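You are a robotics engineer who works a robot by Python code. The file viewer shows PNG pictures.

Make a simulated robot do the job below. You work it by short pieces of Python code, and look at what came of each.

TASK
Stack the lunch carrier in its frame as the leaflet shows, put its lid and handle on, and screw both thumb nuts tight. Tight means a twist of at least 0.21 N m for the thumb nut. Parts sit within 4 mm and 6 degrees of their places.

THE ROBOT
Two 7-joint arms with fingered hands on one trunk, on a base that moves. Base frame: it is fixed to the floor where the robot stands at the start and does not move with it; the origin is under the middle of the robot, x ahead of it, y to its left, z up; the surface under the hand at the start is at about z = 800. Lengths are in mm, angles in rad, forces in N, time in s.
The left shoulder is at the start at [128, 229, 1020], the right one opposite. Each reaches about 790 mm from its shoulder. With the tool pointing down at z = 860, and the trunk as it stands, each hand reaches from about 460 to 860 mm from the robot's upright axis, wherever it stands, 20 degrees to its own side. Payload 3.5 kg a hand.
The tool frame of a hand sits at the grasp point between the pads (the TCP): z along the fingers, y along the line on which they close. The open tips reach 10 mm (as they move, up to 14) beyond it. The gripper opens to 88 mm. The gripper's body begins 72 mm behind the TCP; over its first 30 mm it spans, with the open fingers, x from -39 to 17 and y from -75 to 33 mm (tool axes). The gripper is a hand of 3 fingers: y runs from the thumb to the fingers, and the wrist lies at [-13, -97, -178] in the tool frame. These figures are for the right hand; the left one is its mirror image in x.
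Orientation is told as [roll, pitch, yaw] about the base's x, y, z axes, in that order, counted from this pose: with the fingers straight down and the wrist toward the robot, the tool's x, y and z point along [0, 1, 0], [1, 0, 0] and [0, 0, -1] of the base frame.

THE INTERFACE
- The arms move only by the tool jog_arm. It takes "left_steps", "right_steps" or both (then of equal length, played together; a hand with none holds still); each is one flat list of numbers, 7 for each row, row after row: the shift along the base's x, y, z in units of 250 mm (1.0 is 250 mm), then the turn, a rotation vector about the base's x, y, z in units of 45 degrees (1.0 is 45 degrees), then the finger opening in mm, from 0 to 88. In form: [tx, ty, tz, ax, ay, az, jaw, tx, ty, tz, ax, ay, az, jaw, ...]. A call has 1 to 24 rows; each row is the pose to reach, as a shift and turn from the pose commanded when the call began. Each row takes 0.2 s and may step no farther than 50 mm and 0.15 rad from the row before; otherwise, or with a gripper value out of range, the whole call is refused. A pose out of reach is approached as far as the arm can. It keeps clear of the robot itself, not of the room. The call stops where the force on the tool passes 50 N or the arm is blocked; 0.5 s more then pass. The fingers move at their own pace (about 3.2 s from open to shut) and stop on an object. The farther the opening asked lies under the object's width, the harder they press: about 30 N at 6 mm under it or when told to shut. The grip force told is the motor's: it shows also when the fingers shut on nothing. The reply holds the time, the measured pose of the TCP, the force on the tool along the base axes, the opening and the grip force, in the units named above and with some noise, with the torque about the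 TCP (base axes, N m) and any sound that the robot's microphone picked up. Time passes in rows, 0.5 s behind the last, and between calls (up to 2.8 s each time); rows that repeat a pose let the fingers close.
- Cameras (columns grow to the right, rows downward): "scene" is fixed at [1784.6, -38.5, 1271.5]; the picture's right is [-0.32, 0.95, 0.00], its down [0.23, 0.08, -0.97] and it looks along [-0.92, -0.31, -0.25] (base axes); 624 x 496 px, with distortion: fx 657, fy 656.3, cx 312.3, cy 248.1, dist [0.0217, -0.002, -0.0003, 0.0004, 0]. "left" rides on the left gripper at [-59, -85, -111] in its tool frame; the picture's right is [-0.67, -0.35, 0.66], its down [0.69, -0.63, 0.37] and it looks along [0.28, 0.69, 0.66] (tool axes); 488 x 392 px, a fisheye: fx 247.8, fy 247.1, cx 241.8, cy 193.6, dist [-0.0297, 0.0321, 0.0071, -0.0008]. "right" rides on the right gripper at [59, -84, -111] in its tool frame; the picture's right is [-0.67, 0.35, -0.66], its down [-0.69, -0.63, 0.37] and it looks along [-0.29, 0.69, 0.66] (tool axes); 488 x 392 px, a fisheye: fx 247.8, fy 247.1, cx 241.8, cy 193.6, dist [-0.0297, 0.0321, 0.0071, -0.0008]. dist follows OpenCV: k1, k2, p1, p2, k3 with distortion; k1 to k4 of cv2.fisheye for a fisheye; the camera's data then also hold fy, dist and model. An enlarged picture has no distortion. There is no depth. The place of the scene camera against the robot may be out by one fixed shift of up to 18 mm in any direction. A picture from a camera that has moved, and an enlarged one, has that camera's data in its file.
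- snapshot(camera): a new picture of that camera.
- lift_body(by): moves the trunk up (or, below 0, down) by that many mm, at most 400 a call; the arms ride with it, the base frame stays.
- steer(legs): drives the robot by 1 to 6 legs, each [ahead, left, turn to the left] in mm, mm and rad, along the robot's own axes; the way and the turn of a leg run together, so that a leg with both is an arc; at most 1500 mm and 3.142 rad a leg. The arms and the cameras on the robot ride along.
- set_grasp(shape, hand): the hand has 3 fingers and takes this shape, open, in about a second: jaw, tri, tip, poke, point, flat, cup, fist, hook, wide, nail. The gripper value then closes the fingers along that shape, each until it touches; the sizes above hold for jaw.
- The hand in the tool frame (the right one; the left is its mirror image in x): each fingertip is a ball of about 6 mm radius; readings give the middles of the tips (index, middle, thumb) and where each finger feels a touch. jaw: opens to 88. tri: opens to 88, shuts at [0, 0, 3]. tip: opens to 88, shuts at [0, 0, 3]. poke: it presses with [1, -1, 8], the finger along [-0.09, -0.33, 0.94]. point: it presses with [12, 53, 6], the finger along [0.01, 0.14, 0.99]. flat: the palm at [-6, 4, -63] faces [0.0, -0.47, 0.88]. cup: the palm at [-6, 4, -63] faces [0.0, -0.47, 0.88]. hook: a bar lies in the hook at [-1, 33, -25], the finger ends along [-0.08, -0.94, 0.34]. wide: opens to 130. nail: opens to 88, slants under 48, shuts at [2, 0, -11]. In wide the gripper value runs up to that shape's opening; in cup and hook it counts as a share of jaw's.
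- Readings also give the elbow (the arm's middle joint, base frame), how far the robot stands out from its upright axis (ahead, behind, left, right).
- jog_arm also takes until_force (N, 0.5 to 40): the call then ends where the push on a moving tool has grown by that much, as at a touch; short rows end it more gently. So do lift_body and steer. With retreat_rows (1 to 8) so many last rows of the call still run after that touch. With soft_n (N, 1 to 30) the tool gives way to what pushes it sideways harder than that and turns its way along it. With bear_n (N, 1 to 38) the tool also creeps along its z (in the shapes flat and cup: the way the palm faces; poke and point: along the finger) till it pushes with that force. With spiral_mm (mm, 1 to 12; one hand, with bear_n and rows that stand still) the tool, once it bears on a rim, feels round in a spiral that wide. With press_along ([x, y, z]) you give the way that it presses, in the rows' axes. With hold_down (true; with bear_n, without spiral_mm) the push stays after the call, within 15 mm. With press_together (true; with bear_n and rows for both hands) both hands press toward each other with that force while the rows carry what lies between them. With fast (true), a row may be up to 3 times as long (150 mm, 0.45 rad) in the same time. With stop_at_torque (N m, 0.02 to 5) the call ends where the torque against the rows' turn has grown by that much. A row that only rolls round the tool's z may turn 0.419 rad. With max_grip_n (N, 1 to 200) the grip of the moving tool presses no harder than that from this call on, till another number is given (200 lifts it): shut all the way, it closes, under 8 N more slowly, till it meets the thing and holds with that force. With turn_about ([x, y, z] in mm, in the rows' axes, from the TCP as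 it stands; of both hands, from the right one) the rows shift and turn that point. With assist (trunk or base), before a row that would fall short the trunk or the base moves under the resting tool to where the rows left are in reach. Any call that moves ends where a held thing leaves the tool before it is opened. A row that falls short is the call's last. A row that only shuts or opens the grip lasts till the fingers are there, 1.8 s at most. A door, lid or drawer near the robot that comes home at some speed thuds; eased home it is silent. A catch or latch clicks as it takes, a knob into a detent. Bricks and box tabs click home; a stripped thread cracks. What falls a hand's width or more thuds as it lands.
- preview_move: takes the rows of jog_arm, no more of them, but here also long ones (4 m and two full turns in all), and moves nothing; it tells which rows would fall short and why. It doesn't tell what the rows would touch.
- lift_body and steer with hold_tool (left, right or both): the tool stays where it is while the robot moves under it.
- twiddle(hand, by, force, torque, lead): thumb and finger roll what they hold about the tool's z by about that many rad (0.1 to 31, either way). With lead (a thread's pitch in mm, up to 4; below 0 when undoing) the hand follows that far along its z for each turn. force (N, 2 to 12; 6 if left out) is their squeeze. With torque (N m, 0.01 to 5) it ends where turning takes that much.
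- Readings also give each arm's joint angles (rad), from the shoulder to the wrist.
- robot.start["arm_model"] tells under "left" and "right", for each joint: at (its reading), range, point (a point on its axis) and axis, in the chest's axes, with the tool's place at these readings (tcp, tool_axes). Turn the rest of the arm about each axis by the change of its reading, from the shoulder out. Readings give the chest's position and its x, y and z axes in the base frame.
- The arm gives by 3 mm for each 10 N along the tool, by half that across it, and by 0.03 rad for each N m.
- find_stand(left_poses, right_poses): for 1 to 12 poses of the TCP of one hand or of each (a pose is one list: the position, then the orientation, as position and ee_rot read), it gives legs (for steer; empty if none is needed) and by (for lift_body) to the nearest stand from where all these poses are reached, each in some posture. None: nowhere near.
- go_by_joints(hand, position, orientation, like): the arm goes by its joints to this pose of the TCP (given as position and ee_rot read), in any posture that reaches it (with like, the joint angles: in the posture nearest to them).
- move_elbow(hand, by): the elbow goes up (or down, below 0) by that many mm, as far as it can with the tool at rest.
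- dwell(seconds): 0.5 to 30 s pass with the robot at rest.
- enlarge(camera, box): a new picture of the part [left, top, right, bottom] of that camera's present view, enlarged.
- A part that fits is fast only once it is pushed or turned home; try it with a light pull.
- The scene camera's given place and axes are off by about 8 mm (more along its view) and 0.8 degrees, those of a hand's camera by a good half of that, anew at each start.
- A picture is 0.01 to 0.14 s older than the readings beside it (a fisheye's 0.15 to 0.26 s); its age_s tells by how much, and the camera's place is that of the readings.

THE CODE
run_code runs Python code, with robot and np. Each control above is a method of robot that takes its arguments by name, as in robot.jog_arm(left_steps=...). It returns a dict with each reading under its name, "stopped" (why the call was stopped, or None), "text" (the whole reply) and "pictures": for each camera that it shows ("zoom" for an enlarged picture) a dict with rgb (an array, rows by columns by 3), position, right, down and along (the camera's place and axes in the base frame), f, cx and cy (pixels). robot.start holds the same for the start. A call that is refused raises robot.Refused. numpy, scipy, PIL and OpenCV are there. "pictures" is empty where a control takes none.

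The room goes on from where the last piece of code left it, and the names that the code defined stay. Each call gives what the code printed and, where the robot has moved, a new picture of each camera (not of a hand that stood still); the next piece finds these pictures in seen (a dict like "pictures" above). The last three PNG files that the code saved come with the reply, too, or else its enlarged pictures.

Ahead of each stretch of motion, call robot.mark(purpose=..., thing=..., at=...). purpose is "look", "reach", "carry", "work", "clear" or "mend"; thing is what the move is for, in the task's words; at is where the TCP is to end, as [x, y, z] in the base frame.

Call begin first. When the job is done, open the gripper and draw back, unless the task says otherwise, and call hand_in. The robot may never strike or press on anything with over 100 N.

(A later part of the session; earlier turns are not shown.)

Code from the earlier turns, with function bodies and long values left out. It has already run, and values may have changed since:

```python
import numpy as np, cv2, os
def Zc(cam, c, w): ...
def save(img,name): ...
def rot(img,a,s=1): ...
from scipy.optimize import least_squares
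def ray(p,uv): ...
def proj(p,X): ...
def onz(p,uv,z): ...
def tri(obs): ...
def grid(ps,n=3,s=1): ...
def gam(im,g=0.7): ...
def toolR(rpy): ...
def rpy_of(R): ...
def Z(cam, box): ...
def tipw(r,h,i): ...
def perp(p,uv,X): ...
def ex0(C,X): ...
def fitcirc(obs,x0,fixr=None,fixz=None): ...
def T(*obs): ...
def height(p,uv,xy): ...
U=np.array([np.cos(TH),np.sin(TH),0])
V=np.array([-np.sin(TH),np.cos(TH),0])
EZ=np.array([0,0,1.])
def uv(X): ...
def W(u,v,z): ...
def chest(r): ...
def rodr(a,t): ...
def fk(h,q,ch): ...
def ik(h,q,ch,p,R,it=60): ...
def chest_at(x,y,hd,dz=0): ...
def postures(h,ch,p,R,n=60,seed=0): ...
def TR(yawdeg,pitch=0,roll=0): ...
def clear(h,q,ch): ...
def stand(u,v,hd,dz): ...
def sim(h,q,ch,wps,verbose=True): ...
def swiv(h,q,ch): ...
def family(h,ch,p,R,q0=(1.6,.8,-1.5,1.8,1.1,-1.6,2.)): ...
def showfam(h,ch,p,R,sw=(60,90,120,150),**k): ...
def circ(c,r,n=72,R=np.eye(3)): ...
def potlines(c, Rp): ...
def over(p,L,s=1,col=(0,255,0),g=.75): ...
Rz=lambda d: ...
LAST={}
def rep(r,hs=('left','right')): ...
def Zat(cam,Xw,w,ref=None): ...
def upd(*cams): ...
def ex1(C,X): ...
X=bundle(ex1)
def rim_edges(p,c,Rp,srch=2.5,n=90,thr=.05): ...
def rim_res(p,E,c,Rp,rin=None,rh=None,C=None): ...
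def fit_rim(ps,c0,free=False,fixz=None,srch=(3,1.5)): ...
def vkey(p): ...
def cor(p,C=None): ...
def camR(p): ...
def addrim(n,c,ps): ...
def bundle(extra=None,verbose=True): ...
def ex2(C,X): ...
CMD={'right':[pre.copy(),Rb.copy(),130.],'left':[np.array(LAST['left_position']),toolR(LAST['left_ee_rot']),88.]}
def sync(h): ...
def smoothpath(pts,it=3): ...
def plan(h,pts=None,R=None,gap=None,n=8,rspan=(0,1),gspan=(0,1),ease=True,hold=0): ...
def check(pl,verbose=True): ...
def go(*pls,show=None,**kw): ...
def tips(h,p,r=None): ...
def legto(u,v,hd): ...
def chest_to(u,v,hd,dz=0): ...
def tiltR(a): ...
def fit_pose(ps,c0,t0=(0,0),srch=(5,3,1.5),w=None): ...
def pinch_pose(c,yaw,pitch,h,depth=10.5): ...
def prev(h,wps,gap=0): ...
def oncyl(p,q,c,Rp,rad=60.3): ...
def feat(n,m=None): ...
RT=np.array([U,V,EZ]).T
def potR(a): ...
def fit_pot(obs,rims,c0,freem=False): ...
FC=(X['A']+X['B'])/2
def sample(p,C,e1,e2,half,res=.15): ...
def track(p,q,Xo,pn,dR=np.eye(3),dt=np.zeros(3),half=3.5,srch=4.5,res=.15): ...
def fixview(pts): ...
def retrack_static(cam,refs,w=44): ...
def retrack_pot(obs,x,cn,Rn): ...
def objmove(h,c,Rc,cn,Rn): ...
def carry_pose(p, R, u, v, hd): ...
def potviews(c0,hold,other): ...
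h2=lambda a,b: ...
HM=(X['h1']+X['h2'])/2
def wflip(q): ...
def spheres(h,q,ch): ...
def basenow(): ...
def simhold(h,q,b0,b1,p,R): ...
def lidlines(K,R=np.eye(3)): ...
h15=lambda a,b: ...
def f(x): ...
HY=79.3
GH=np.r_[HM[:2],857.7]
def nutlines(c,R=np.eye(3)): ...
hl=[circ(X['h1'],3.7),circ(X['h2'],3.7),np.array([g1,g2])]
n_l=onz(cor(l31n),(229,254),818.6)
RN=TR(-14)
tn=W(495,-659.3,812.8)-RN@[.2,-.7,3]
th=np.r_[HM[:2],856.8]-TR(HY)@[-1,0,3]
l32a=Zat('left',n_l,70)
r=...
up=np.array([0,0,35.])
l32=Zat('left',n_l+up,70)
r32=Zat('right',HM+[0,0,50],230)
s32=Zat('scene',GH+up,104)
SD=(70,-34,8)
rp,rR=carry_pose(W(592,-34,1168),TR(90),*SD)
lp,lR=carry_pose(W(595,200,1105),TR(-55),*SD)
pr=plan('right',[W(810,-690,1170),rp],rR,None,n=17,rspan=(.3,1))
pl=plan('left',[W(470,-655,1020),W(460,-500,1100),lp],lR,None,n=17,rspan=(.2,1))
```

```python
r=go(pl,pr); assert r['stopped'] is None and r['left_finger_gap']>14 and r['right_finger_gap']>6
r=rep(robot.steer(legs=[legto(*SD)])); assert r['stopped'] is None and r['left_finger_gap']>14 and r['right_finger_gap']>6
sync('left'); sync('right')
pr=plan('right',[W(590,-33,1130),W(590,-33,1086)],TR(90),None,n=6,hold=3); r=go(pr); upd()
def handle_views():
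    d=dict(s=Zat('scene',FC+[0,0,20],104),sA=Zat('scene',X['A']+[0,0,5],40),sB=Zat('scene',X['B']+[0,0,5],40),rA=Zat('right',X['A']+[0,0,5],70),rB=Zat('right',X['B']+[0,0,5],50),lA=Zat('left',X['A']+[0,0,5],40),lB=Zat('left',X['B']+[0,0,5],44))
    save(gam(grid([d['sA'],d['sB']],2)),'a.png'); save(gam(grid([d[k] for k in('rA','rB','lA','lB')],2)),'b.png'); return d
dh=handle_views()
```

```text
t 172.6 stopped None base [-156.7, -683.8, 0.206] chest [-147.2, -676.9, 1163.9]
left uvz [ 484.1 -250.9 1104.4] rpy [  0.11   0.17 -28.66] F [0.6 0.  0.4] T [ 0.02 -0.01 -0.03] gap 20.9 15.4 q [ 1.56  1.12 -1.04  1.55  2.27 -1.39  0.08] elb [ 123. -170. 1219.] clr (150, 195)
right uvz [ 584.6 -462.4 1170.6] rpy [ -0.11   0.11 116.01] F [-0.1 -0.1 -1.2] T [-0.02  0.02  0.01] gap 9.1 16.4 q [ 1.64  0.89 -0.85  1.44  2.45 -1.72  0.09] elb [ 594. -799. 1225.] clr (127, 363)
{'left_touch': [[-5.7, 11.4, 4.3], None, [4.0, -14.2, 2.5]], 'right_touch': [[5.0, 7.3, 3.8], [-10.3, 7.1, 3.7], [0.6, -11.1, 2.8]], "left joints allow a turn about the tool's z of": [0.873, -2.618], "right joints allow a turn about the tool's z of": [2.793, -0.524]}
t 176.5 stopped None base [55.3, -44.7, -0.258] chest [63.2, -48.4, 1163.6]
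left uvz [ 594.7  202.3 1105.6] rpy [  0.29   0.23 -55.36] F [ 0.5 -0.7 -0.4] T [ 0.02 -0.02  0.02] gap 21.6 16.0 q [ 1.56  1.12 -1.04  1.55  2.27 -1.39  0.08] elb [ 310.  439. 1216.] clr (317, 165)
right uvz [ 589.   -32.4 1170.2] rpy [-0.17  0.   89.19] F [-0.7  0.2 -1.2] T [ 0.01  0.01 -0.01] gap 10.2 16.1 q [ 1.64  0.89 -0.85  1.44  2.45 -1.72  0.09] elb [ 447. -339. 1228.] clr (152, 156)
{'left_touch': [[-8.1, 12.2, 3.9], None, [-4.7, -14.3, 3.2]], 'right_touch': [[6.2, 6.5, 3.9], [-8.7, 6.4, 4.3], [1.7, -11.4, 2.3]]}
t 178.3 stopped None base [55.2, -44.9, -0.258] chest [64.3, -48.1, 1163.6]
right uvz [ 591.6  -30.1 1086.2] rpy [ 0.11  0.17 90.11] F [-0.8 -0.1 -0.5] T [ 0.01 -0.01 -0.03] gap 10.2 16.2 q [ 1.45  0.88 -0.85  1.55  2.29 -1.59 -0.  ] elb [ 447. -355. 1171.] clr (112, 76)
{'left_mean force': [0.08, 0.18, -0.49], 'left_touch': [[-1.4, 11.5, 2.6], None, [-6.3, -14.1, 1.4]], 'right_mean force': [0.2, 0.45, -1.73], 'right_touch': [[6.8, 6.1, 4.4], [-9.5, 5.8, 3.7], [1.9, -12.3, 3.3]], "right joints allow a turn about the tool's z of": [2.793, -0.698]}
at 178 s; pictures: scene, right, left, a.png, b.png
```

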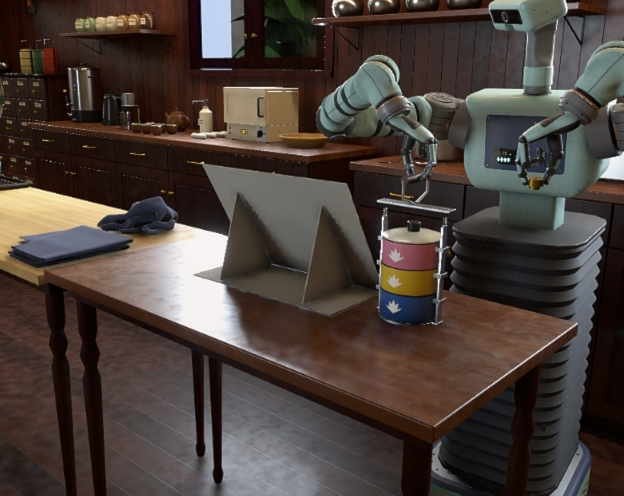

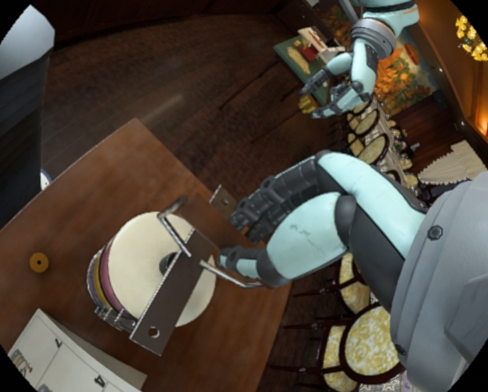

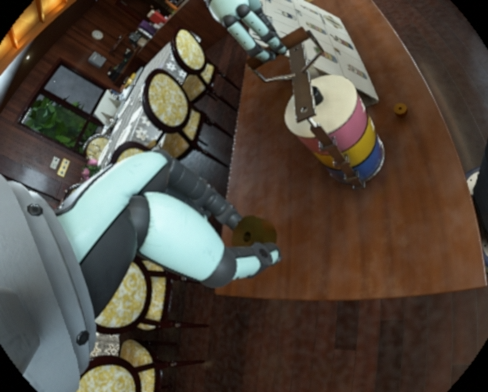

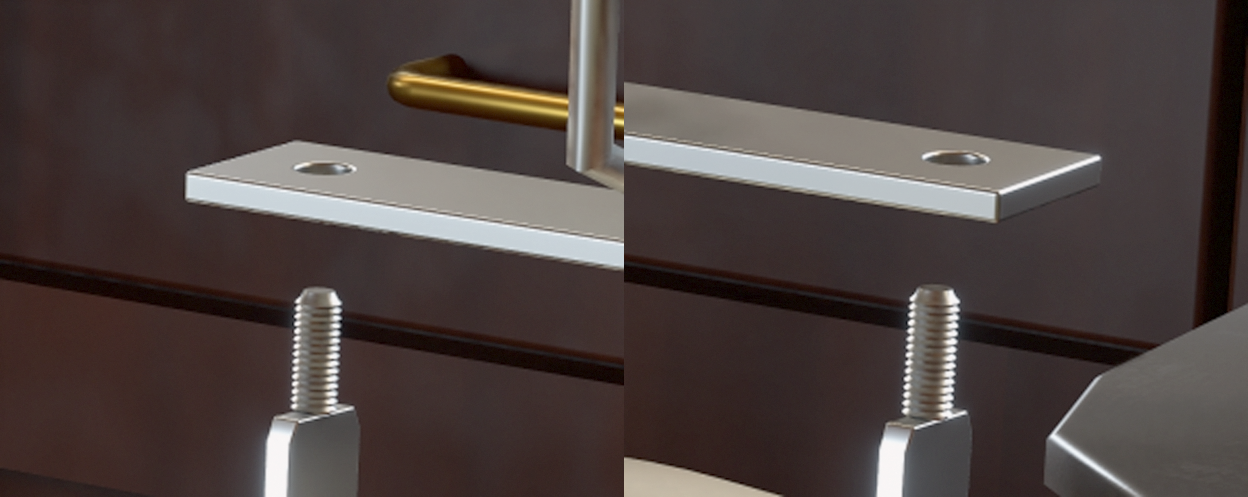

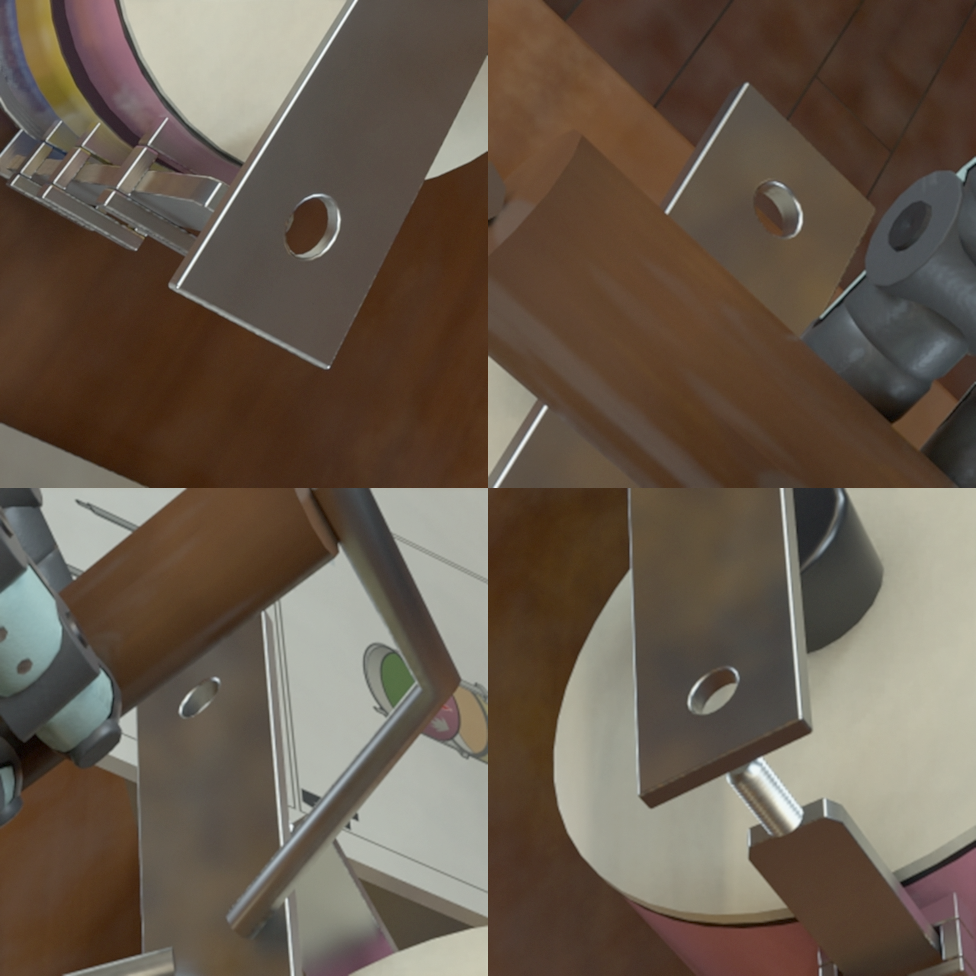

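```python
print(LAST['left_fingertips'],LAST['left_touch'],LAST['left_finger_gap'],LAST['left_grasp_force'])
pN=np.array(LAST['left_position'])
v_=[Zat('scene',pN,44),Zat('left',pN,90),Zat('right',pN,60)]
save(gam(grid(v_)),'a.png')
ln=Zat('left',(X['nut1']+X['BL'])/2,60); rn=Zat('right',(X['nut1']+X['BL'])/2,76)
save(gam(grid([ln,rn],2)),'b.png')
```

```text
[[-0.7, 14.6, 2.6], [6.8, -2.0, -49.6], [-7.8, -17.0, 1.9]] [[-1.4, 11.5, 2.6], None, [-6.3, -14.1, 1.4]] 18.7 16.1
at 178 s; pictures: a.png, b.png
```

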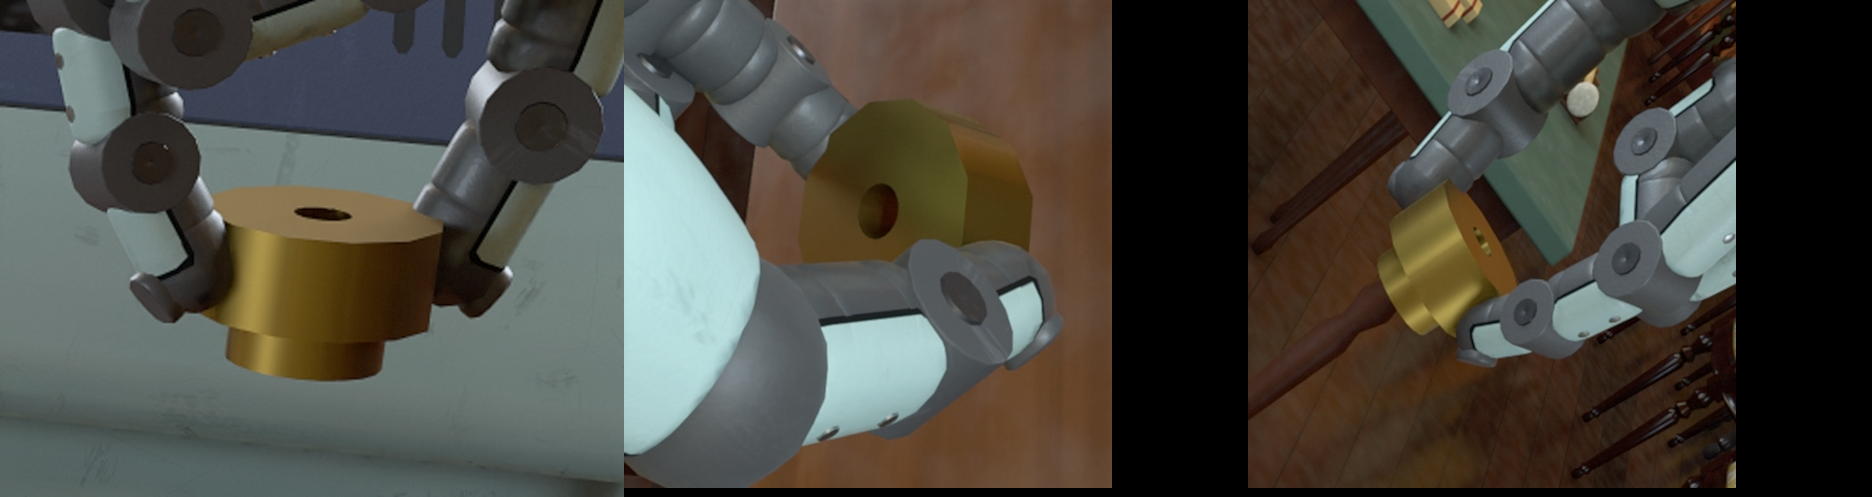

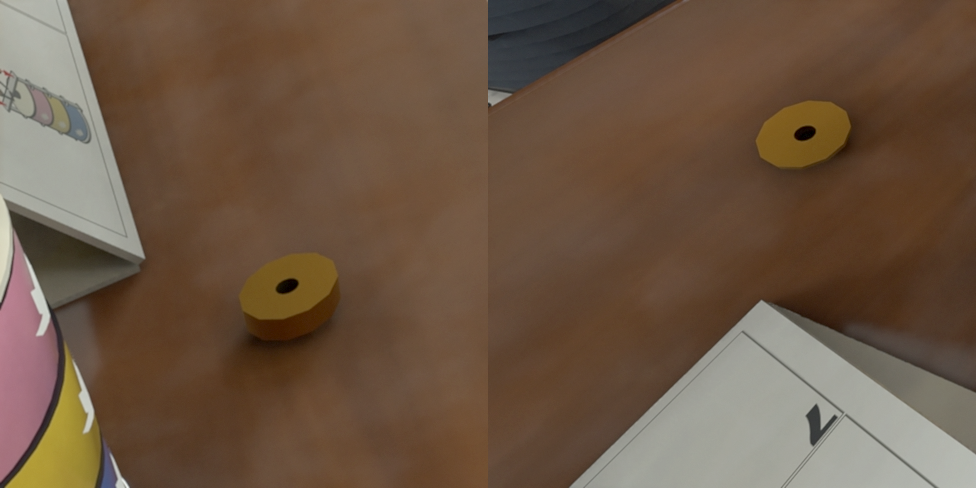

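```python
d=dh
A_s=X['A']-perp(cor(d['sA']),(319,290),X['A']); B_s=X['B']-perp(cor(d['sB']),(309,287),X['B']); print(uv(A_s-X['A']),uv(B_s-X['B']))
fixview([(ln,(287,286),X['nut1']),(ln,(145,260),X['BL']),(d['lB'],(298,335),X['B']-[0,0,16.2])])
fixview([(rn,(317,133),X['nut1']),(rn,(274,301),X['BL'])])
oA=[(d['sA'],(324,168)),(d['rA'],(312,227)),(d['lA'],(199,209))]; oB=[(d['sB'],(332,158)),(d['rB'],(290,209)),(d['lB'],(225,203))]
for sel in ([0,1,2],[0,1],[0,2]):
    hA,ra=T(*[oA[i] for i in sel]); hB,rb=T(*[oB[i] for i in sel]); print(sel,uv(hA-A_s),ra,uv(hB-B_s),rb,np.linalg.norm(hA-hB))
r=go(plan('left',None,None,0,n=1),max_grip_n=6); print(r['left_fingertips'])
```

```text
[-0.219  0.186  0.374] [-0.125 -0.053  0.644]
left view [-0.125  0.565 -0.327  0.093  0.043 -0.062] [0.2, 0.7, 0.5]
right view [-1.053 -1.822  0.093  0.026 -0.018  0.083] [0.2, 0.5]
[0, 1, 2] [ 0.162 -0.285 16.364] [0.4, 0.2, 0.3] [-3.726  0.052 15.612] [0.2, 0.2, 0.1] 136.38815860387754
[0, 1] [ 0.139 -0.231 16.152] [0.3, 0.3] [-3.614  0.149 15.574] [0.2, 0.2] 136.42609073384267
[0, 2] [ 0.164 -0.052 16.43 ] [0.3, 0.3] [-3.738 -0.138 15.458] [0.0, 0.0] 135.9667127695593
t 179.0 stopped None base [55.2, -44.9, -0.258] chest [64.4, -48.1, 1163.6]
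left uvz [ 596.2  202.5 1103.8] rpy [  0.23   0.23 -55.36] F [-0.1  0.2 -0.7] T [ 0.02  0.02 -0.01] gap 20.3 7.5 q [ 1.56  1.12 -1.04  1.55  2.27 -1.39  0.08] elb [ 312.  439. 1219.] clr (318, 166)
{'left_mean force': [0.2, 0.15, -1.08], 'left_touch': [[-0.6, 11.8, 3.4], None, [-1.6, -14.7, 3.3]], 'right_mean force': [0.0, -0.12, -0.91], 'right_touch': [[7.3, 5.1, 3.3], [-8.8, 5.9, 4.5], [1.7, -12.2, 2.8]], "left joints allow a turn about the tool's z of": [0.873, -2.618]}
[[-0.7, 14.6, 2.6], [6.8, -2.0, -49.6], [-1.8, -17.9, 3.3]]
at 179 s; pictures: scene
```

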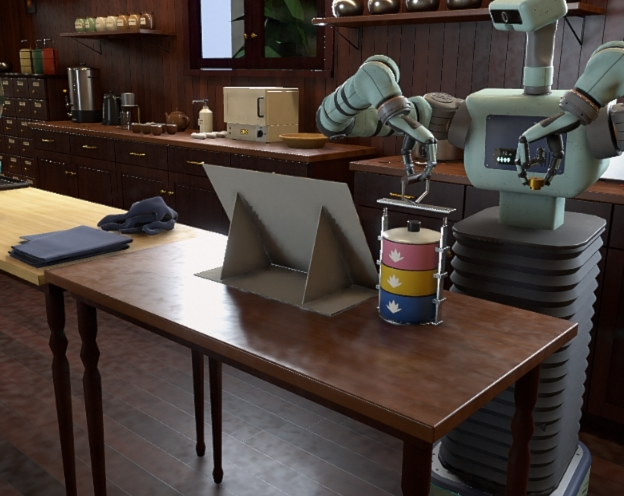

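```python
print(LAST['right_grasp_force'])
hA=T(*oA)[0]; hB=T(*oB)[0]
def barR(hA,hB):
    y=(hB-hA)/np.linalg.norm(hB-hA); x=np.cross(y,EZ); x/=np.linalg.norm(x); return np.array([x,y,np.cross(x,y)]).T
cm=(hA+hB)/2; cn=(A_s+B_s)/2+[0,0,7]
tp,tR=objmove('right',cm,barR(hA,hB),cn,barR(A_s,B_s))
r=go(plan('right',tp,tR,None,n=3,hold=2),show=['right','left']); print(r['left_fingertips']); upd()
refsL4=[(ln,(287,286),'nut1'),(ln,(145,260),'BL')]; refsR4=[(rn,(317,133),'nut1'),(rn,(274,301),'BL')]
dh2=handle_views()
pl_=retrack_static('left',refsL4); retrack_static('right',refsR4)
dR=barR(A_s,B_s)@barR(hA,hB).T; dt=cn-dR@cm
oA2=[];oB2=[]
for o,o2,hh,k in((oA,oA2,hA,'A'),(oB,oB2,hB,'B')):
    for (p,q),c in zip(o,'srl'):
        qn,sc=track(p,q,hh,dh2[c+k],dR,dt,half=4.5); print(c+k,qn.round(),round(sc,2)); o2.append((dh2[c+k],qn))
for sel in ([0,1,2],[0,1],[0,2]):
    a_,ra=T(*[oA2[i] for i in sel]); b_,rb=T(*[oB2[i] for i in sel]); print(sel,uv(a_-A_s),ra,uv(b_-B_s),rb)
```

```text
15.9
t 180.5 stopped None base [55.2, -44.9, -0.258] chest [64.3, -48.1, 1163.6]
right uvz [ 592.1  -31.9 1076.9] rpy [-0.11 -0.11 88.39] F [-0.2  0.4 -0.3] T [-0.02 -0.02 -0.03] gap 8.3 15.8 q [ 1.43  0.88 -0.85  1.57  2.25 -1.56  0.01] elb [ 445. -357. 1169.] clr (109, 68)
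left uvz [ 596.2  202.5 1103.8] rpy [  0.23   0.23 -55.36] F [-0.3 -0.  -1. ] T [ 0.01  0.   -0.01] gap 20.6 5.9 q [ 1.56  1.12 -1.04  1.55  2.27 -1.39  0.08] elb [ 312.  439. 1219.] clr (318, 166)
{'left_mean force': [0.13, -0.28, -0.55], 'left_touch': [[-1.3, 12.4, 4.0], None, [0.0, -15.2, 2.6]], 'right_mean force': [-0.21, 0.09, -1.06], 'right_touch': [[5.1, 7.6, 5.1], [-8.6, 4.5, 4.2], [3.9, -10.7, 3.1]], "right joints allow a turn about the tool's z of": [2.793, -0.873]}
[[-1.0, 15.6, 3.6], [6.8, -2.0, -49.6], [0.6, -19.1, 3.4]]
nut1 1.0 BL 1.0 left view [ 0.155 -0.11  -0.298  0.051  0.02   0.003] [0.4, 0.5]
nut1 0.99 BL 1.0 right view [-2.328 -2.061 -0.002  0.022 -0.027  0.092] [0.2, 0.6]
sA [359. 205.] 0.65
rA [274. 185.] 0.11
lA [213. 294.] 0.21
sB [313. 248.] 0.58
rB [285. 284.] 0.19
lB [235. 199.] 0.22
[0, 1, 2] [-1.532  4.491  7.849] [3.7, 4.5, 5.4] [-0.23  -3.549  7.081] [4.1, 3.3, 3.7]
[0, 1] [-6.452  1.561 10.487] [0.3, 0.3] [3.659 0.585 4.792] [1.6, 1.6]
[0, 2] [ 2.153  8.765 10.09 ] [2.8, 2.8] [-2.974 -3.849  6.471] [3.2, 3.2]
at 180 s; pictures: scene, right, a.png, b.png
```

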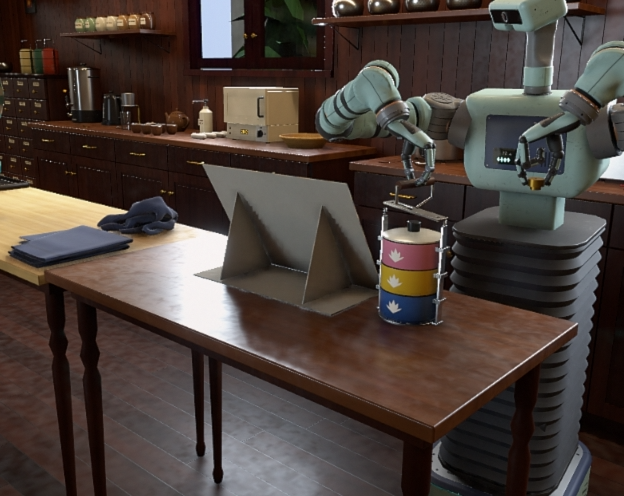

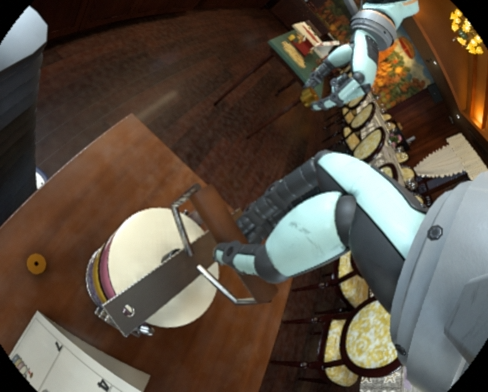

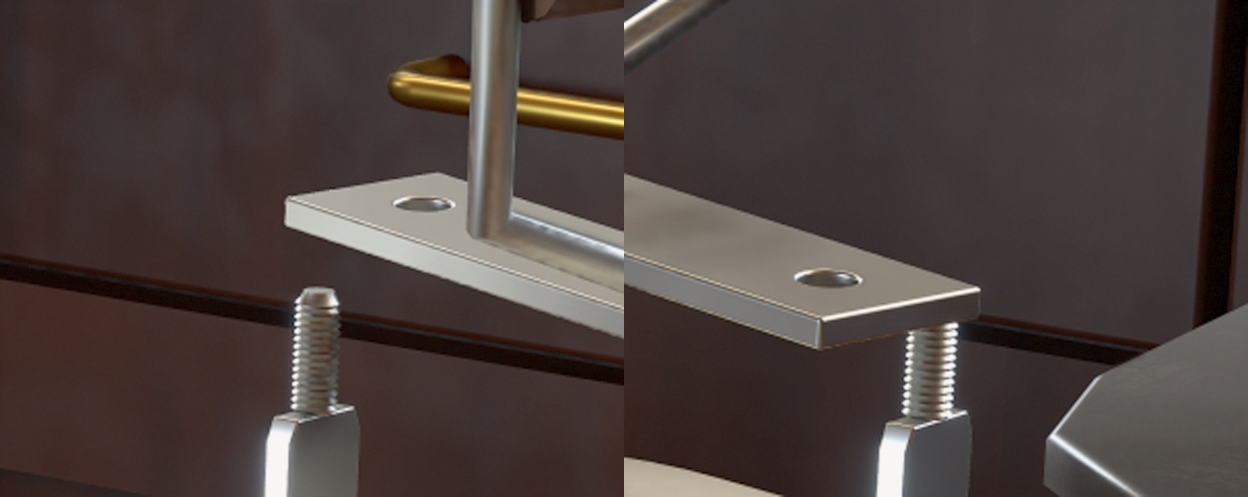

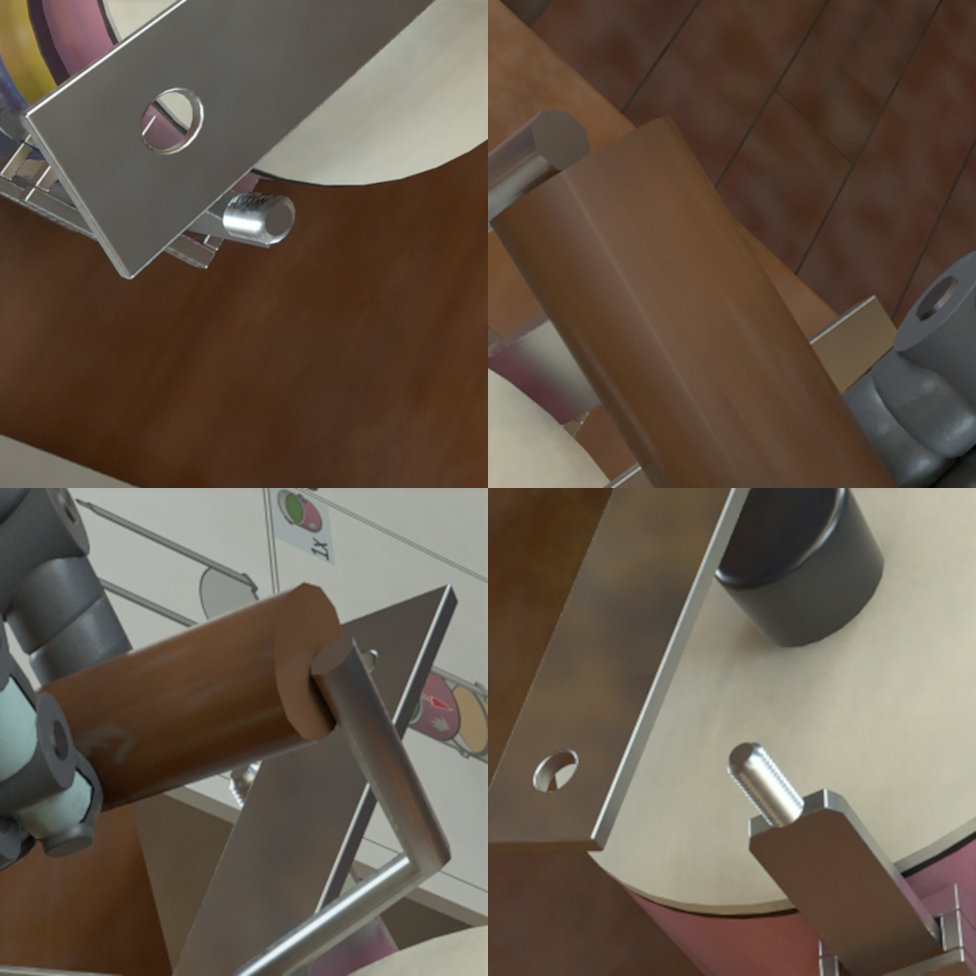

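```python
print(LAST['right_fingertips'])
robot.mark(purpose='mend',thing='handle swivelled in the grip',at=(CMD['right'][0]+[0,0,9]).tolist())
r=go(plan('right',CMD['right'][0]+[0,0,9],None,None,n=1,hold=6),max_grip_n=7); print(r['right_fingertips'],r['left_fingertips']); upd()
dh3=handle_views()
```

```text
[[4.8, 11.2, 3.5], [-8.5, 7.9, 3.2], [4.1, -13.8, 3.2]]
t 182.1 stopped None base [55.2, -44.9, -0.258] chest [64.4, -48.1, 1163.6]
right uvz [ 591.8  -32.2 1084.9] rpy [-0.11 -0.11 88.39] F [ 0.1  0.4 -0.6] T [ 0.03 -0.02  0.03] gap 8.7 6.7 q [ 1.45  0.88 -0.85  1.57  2.27 -1.57  0.02] elb [ 443. -355. 1173.] clr (111, 77)
{'left_mean force': [0.13, -0.08, -0.51], 'left_touch': [[-1.0, 11.4, 3.6], None, [-1.1, -15.3, 3.4]], 'right_mean force': [0.11, -0.12, -0.96], 'right_touch': [[4.5, 6.0, 5.7], [-8.3, 5.4, 4.7], [0.2, -12.5, 4.3]], "right joints allow a turn about the tool's z of": [2.793, -0.873]}
[[4.0, 10.5, 4.3], [-8.9, 9.1, 3.6], [-0.6, -16.7, 2.6]] [[-1.0, 15.6, 3.6], [6.8, -2.0, -49.6], [-0.9, -18.9, 3.1]]
at 182 s; pictures: scene, right, a.png, b.png
```

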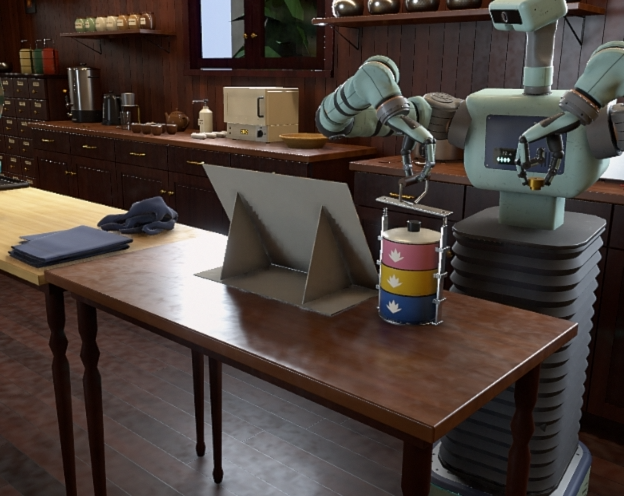

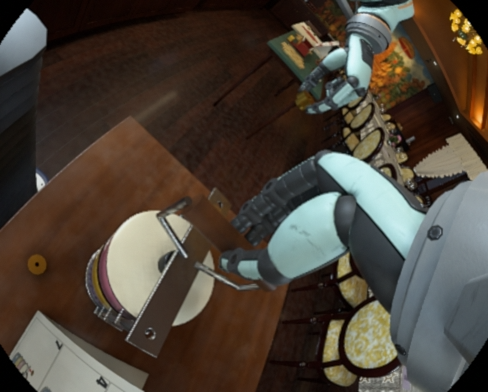

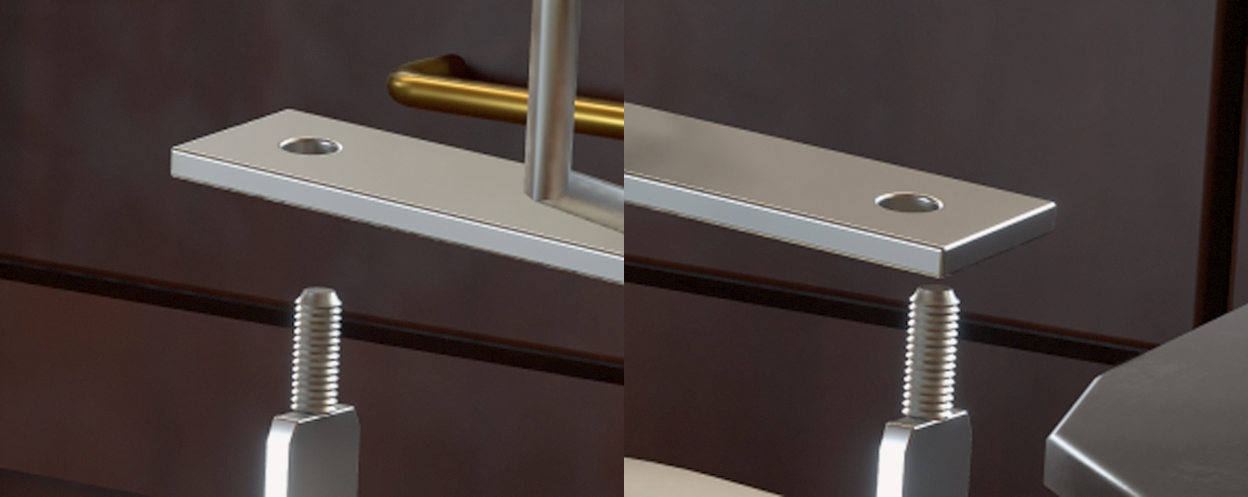

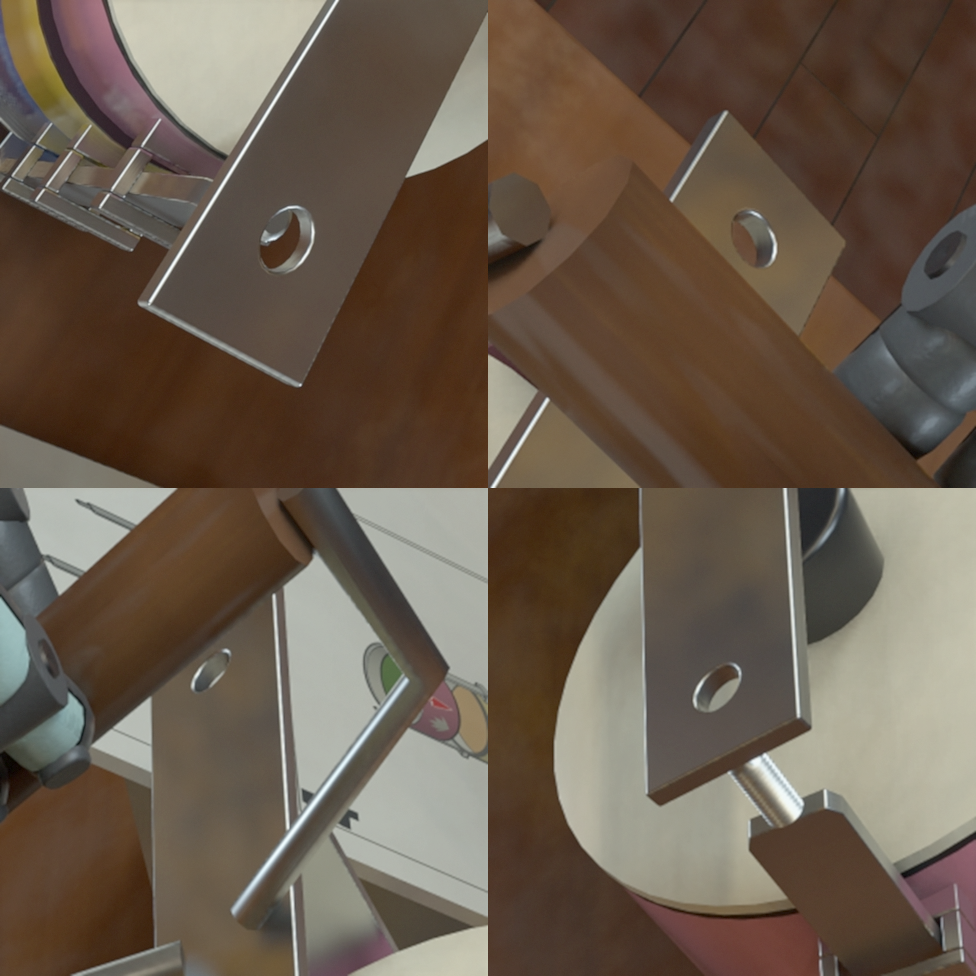

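```python
BARF={'hA':[0,-68.1,0],'hB':[0,68.1,0],'AF':[12,-81,0],'AN':[-12,-81,0],'BF':[12,81,0],'BN':[-12,81,0]}
def fit_bar(obs,freem=False):
    def ft(n,x): v=np.array(BARF[n],float); return v if n[0]=='h' else v+np.sign(v)*[x[6],x[7],0]
    f=lambda x: np.concatenate([perp(cor(p),q,x[:3]+potR(x[3:6])@ft(n,x))/(.15 if p['cam']=='scene' else .3) for p,n,q in obs]+[x[6:]*(.1 if freem else 100)])
    s=least_squares(f,np.r_[FC+[0,0,10],0,0,0,0,0],loss='soft_l1'); x=s.x; R=potR(x[3:6])
    print([round(float(np.linalg.norm(perp(cor(p),q,x[:3]+R@ft(n,x)))),1) for p,n,q in obs],'rot',x[3:6],x[6:])
    for k,s_ in(('hA',A_s),('hB',B_s)): print(k,'underside - stud tip',uv(x[:3]+R@(np.array(BARF[k])-[0,0,4])-s_))
    if freem:
        for n in list(BARF): BARF[n]=ft(n,x)
    return x[:6]
d=dh3
pl_=retrack_static('left',refsL4); pr_=retrack_static('right',refsR4)
print(dh2['lB']['cx'],d['lB']['cx'],dh2['lB']['cy'],d['lB']['cy'])
fixview(pl_+[(d['lB'],(253,266),B_s)]*2)
obsb=[(d['sA'],'hA',(310,146)),(d['sB'],'hB',(285,203)),(d['sA'],'AF',(171,149)),(d['sA'],'AN',(289,109)),(d['sB'],'BF',(320,247)),(d['sB'],'BN',(432,203)),
(d['rA'],'hA',(287,239)),(d['rB'],'hB',(266,238)),(d['rA'],'AN',(147,304)),(d['rA'],'AF',(300,387)),(d['rB'],'BN',(238,111)),(d['rB'],'BF',(358,241)),
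(d['lA'],'hA',(211,182)),(d['lB'],'hB',(229,199)),(d['lB'],'BF',(159,305)),(d['lB'],'BN',(314,230))]
xb=fit_bar(obsb,True)
```

```text
nut1 1.0 BL 1.0 left view [ 0.107 -0.189 -0.272  0.057  0.017 -0.002] [0.3, 0.4]
nut1 0.99 BL 1.0 right view [-1.354 -1.249  0.017  0.022 -0.024  0.077] [0.2, 0.5]
-268.4 -268.4 855.0 855.0
left view [-0.697  0.671 -0.409  0.087  0.069 -0.042] [0.2, 0.6, 0.2, 0.2]
[0.2, 0.3, 0.2, 0.1, 0.1, 0.4, 1.0, 2.0, 0.6, 0.7, 2.2, 2.2, 0.6, 0.7, 0.2, 0.4] rot [-3.326  4.421 -0.773] [ 0.817 -0.364]
hA underside - stud tip [-3.05  -4.626 13.979]
hB underside - stud tip [-1.624 -4.665  5.687]
at 182 s; pictures: 535_zoom.png, 536_zoom.png, 537_zoom.png
```

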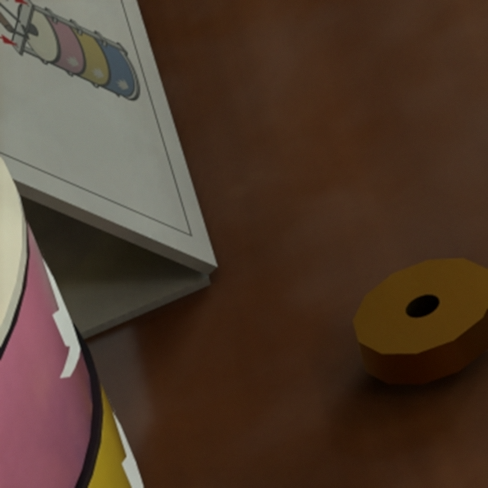

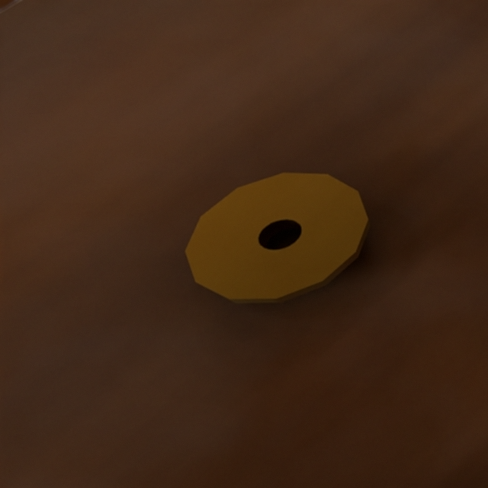

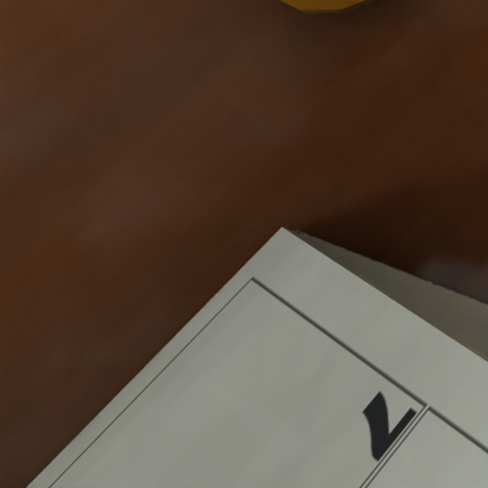

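```python
robot.mark(purpose='carry',thing='handle onto the studs',at=[float(FC[0]),float(FC[1]),1057])
cn=(A_s+B_s)/2+[0,0,8]; Rn=barR(A_s,B_s)
tp,tR=objmove('right',xb[:3],potR(xb[3:6]),cn,Rn)
r=go(plan('right',tp,tR,None,n=3,hold=3)); print(r['right_fingertips'],r['left_fingertips']); upd()
def remeasure_bar(obsb,xb,cn,Rn):
    pl_=retrack_static('left',refsL4+[(dh2['lB'],(338,302),'shB')]); pr_=retrack_static('right',refsR4)
    d=handle_views(); dR=Rn@potR(xb[3:6]).T; dt=cn-dR@xb[:3]; o2=[]
    for p,n,q in obsb:
        pn=d[p['cam'][0]+('A' if 'A' in n else 'B')]; qn,sc=track(p,q,xb[:3]+potR(xb[3:6])@BARF[n],pn,dR,dt,half=4.5 if n[0]=='h' else 3)
        if sc>.6: o2.append((pn,n,qn))
    print([(p['cam'][0],n) for p,n,q in o2]); return d,o2,fit_bar(o2)
pc=cor(dh3['lB']); dd=ray(pc,(338,302)); X['shB']=pc['position']+dd*((B_s-[0,0,16]-pc['position'])@dd)
dh4,obsb2,xb2=remeasure_bar(obsb,xb,cn,Rn)
```

```text
t 183.4 stopped None base [55.2, -44.9, -0.258] chest [64.3, -48.1, 1163.6]
right uvz [ 589.6  -29.8 1080.2] rpy [-4.24 -4.01 89.37] F [ 0.3  0.3 -0.4] T [-0.01  0.03 -0.01] gap 8.8 7.4 q [ 1.37  0.91 -0.79  1.65  2.18 -1.48 -0.04] elb [ 442. -373. 1159.] clr (111, 73)
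{'left_mean force': [-0.07, -0.13, -0.72], 'left_touch': [[-0.6, 11.7, 3.6], None, [0.0, -15.6, 2.3]], 'right_mean force': [0.45, 0.02, -1.05], 'right_touch': [[4.0, 6.5, 4.9], [-8.9, 6.6, 4.9], [-0.6, -12.4, 4.1]], "right joints allow a turn about the tool's z of": [2.967, -1.047]}
[[4.0, 10.5, 4.3], [-8.9, 9.1, 3.6], [-0.6, -16.7, 2.6]] [[-1.0, 15.6, 3.6], [6.8, -2.0, -49.6], [-0.6, -19.5, 3.5]]
nut1 1.0 BL 0.99 shB 0.9 left view [-0.366 -0.151 -0.537  0.068  0.044  0.012] [0.4, 0.4, 0.2]
nut1 0.99 BL 1.0 right view [-0.868 -2.429  0.149  0.022 -0.01   0.083] [0.2, 0.6]
[('s', 'AF'), ('s', 'AN'), ('s', 'BF'), ('s', 'BN'), ('r', 'hA'), ('r', 'hB'), ('r', 'AN'), ('r', 'AF'), ('r', 'BN'), ('r', 'BF'), ('l', 'hA'), ('l', 'hB'), ('l', 'BF'), ('l', 'BN')]
[0.3, 0.0, 0.2, 0.2, 0.3, 0.3, 0.2, 0.3, 0.1, 0.3, 1.0, 1.0, 0.7, 0.1] rot [-0.072  0.505 -0.39 ] [-0.  0.]
hA underside - stud tip [1.115 0.454 4.216]
hB underside - stud tip [1.939 0.653 3.714]
at 183 s; pictures: scene, right, a.png, b.png
```

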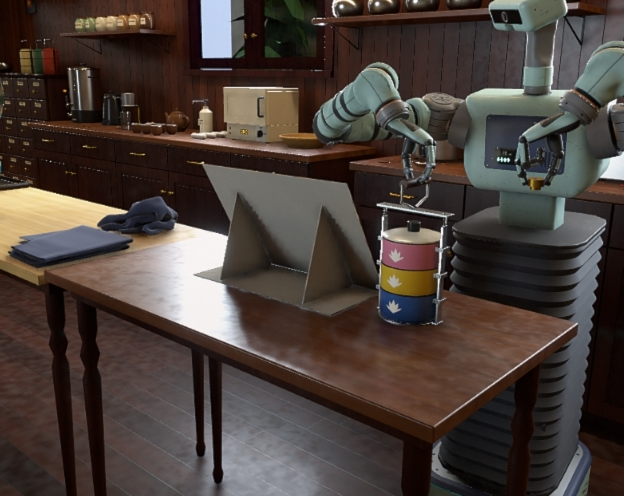

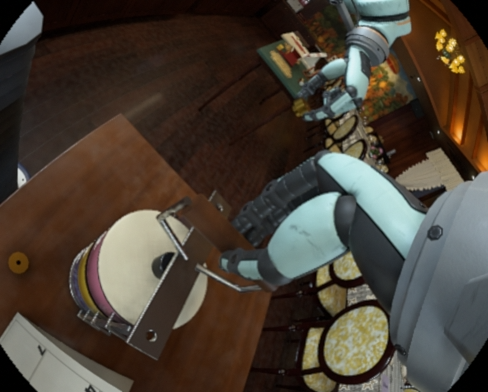

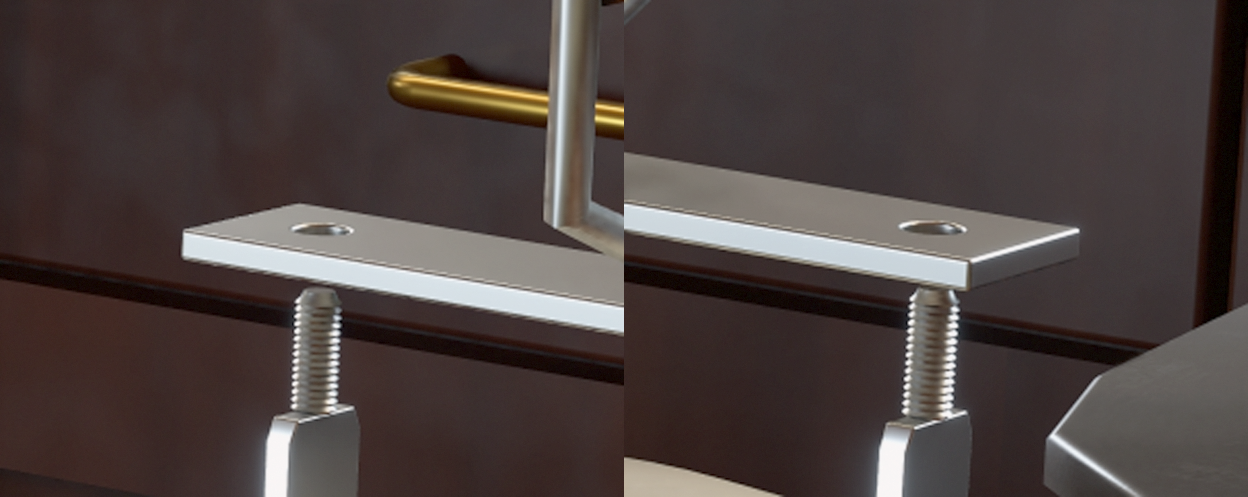

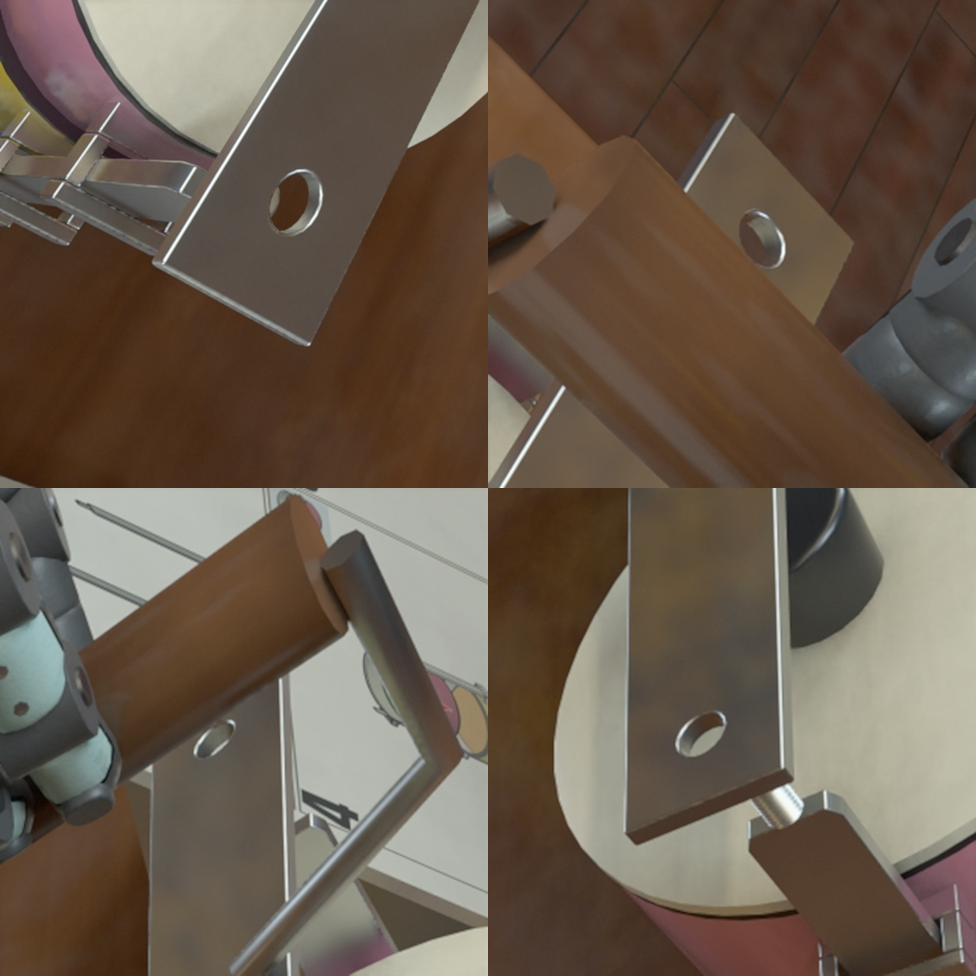

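```python
tp,tR=objmove('right',xb2[:3],potR([0,0,-.35]),xb2[:3]-1.25*U-.5*V-[0,0,23],RT)
r=go(plan('right',[tp+[0,0,21.5],tp],tR,None,n=10,rspan=(0,.1),ease=False),until_force=3); print(r['right_fingertips']); upd()
dh5=handle_views()
```

```text
t 186.2 stopped stopped in row 10 (right hand): the force on the tool changed by as much as was asked; the commanded pose now lies on the row's line, as far along as the tool got base [55.2, -44.9, -0.258] chest [64.2, -48.1, 1163.6]
right uvz [ 588.7  -31.9 1059.9] rpy [-4.07 -3.95 89.77] F [-0.1 -0.2  0.2] T [ 0.02 -0.04 -0.02] gap 9.9 7.4 q [ 1.33  0.9  -0.8   1.66  2.14 -1.45 -0.06] elb [ 441. -373. 1147.] clr (102, 56)
{'left_touch': [[-1.0, 11.6, 3.9], None, [-1.0, -15.1, 2.6]], 'right_touch': [[4.8, 6.1, 5.8], [-9.3, 5.4, 4.4], [0.4, -10.7, 3.8]], "right joints allow a turn about the tool's z of": [2.967, -1.047], 'stopped in row 10 (right hand)': "the force on the tool changed by as much as was asked; the commanded pose now lies on the row's line, as far along as the tool got"}
[[4.8, 10.2, 3.8], [-8.9, 9.1, 3.6], [-0.4, -16.0, 3.3]]
at 186 s; pictures: scene, right, a.png, b.png
```

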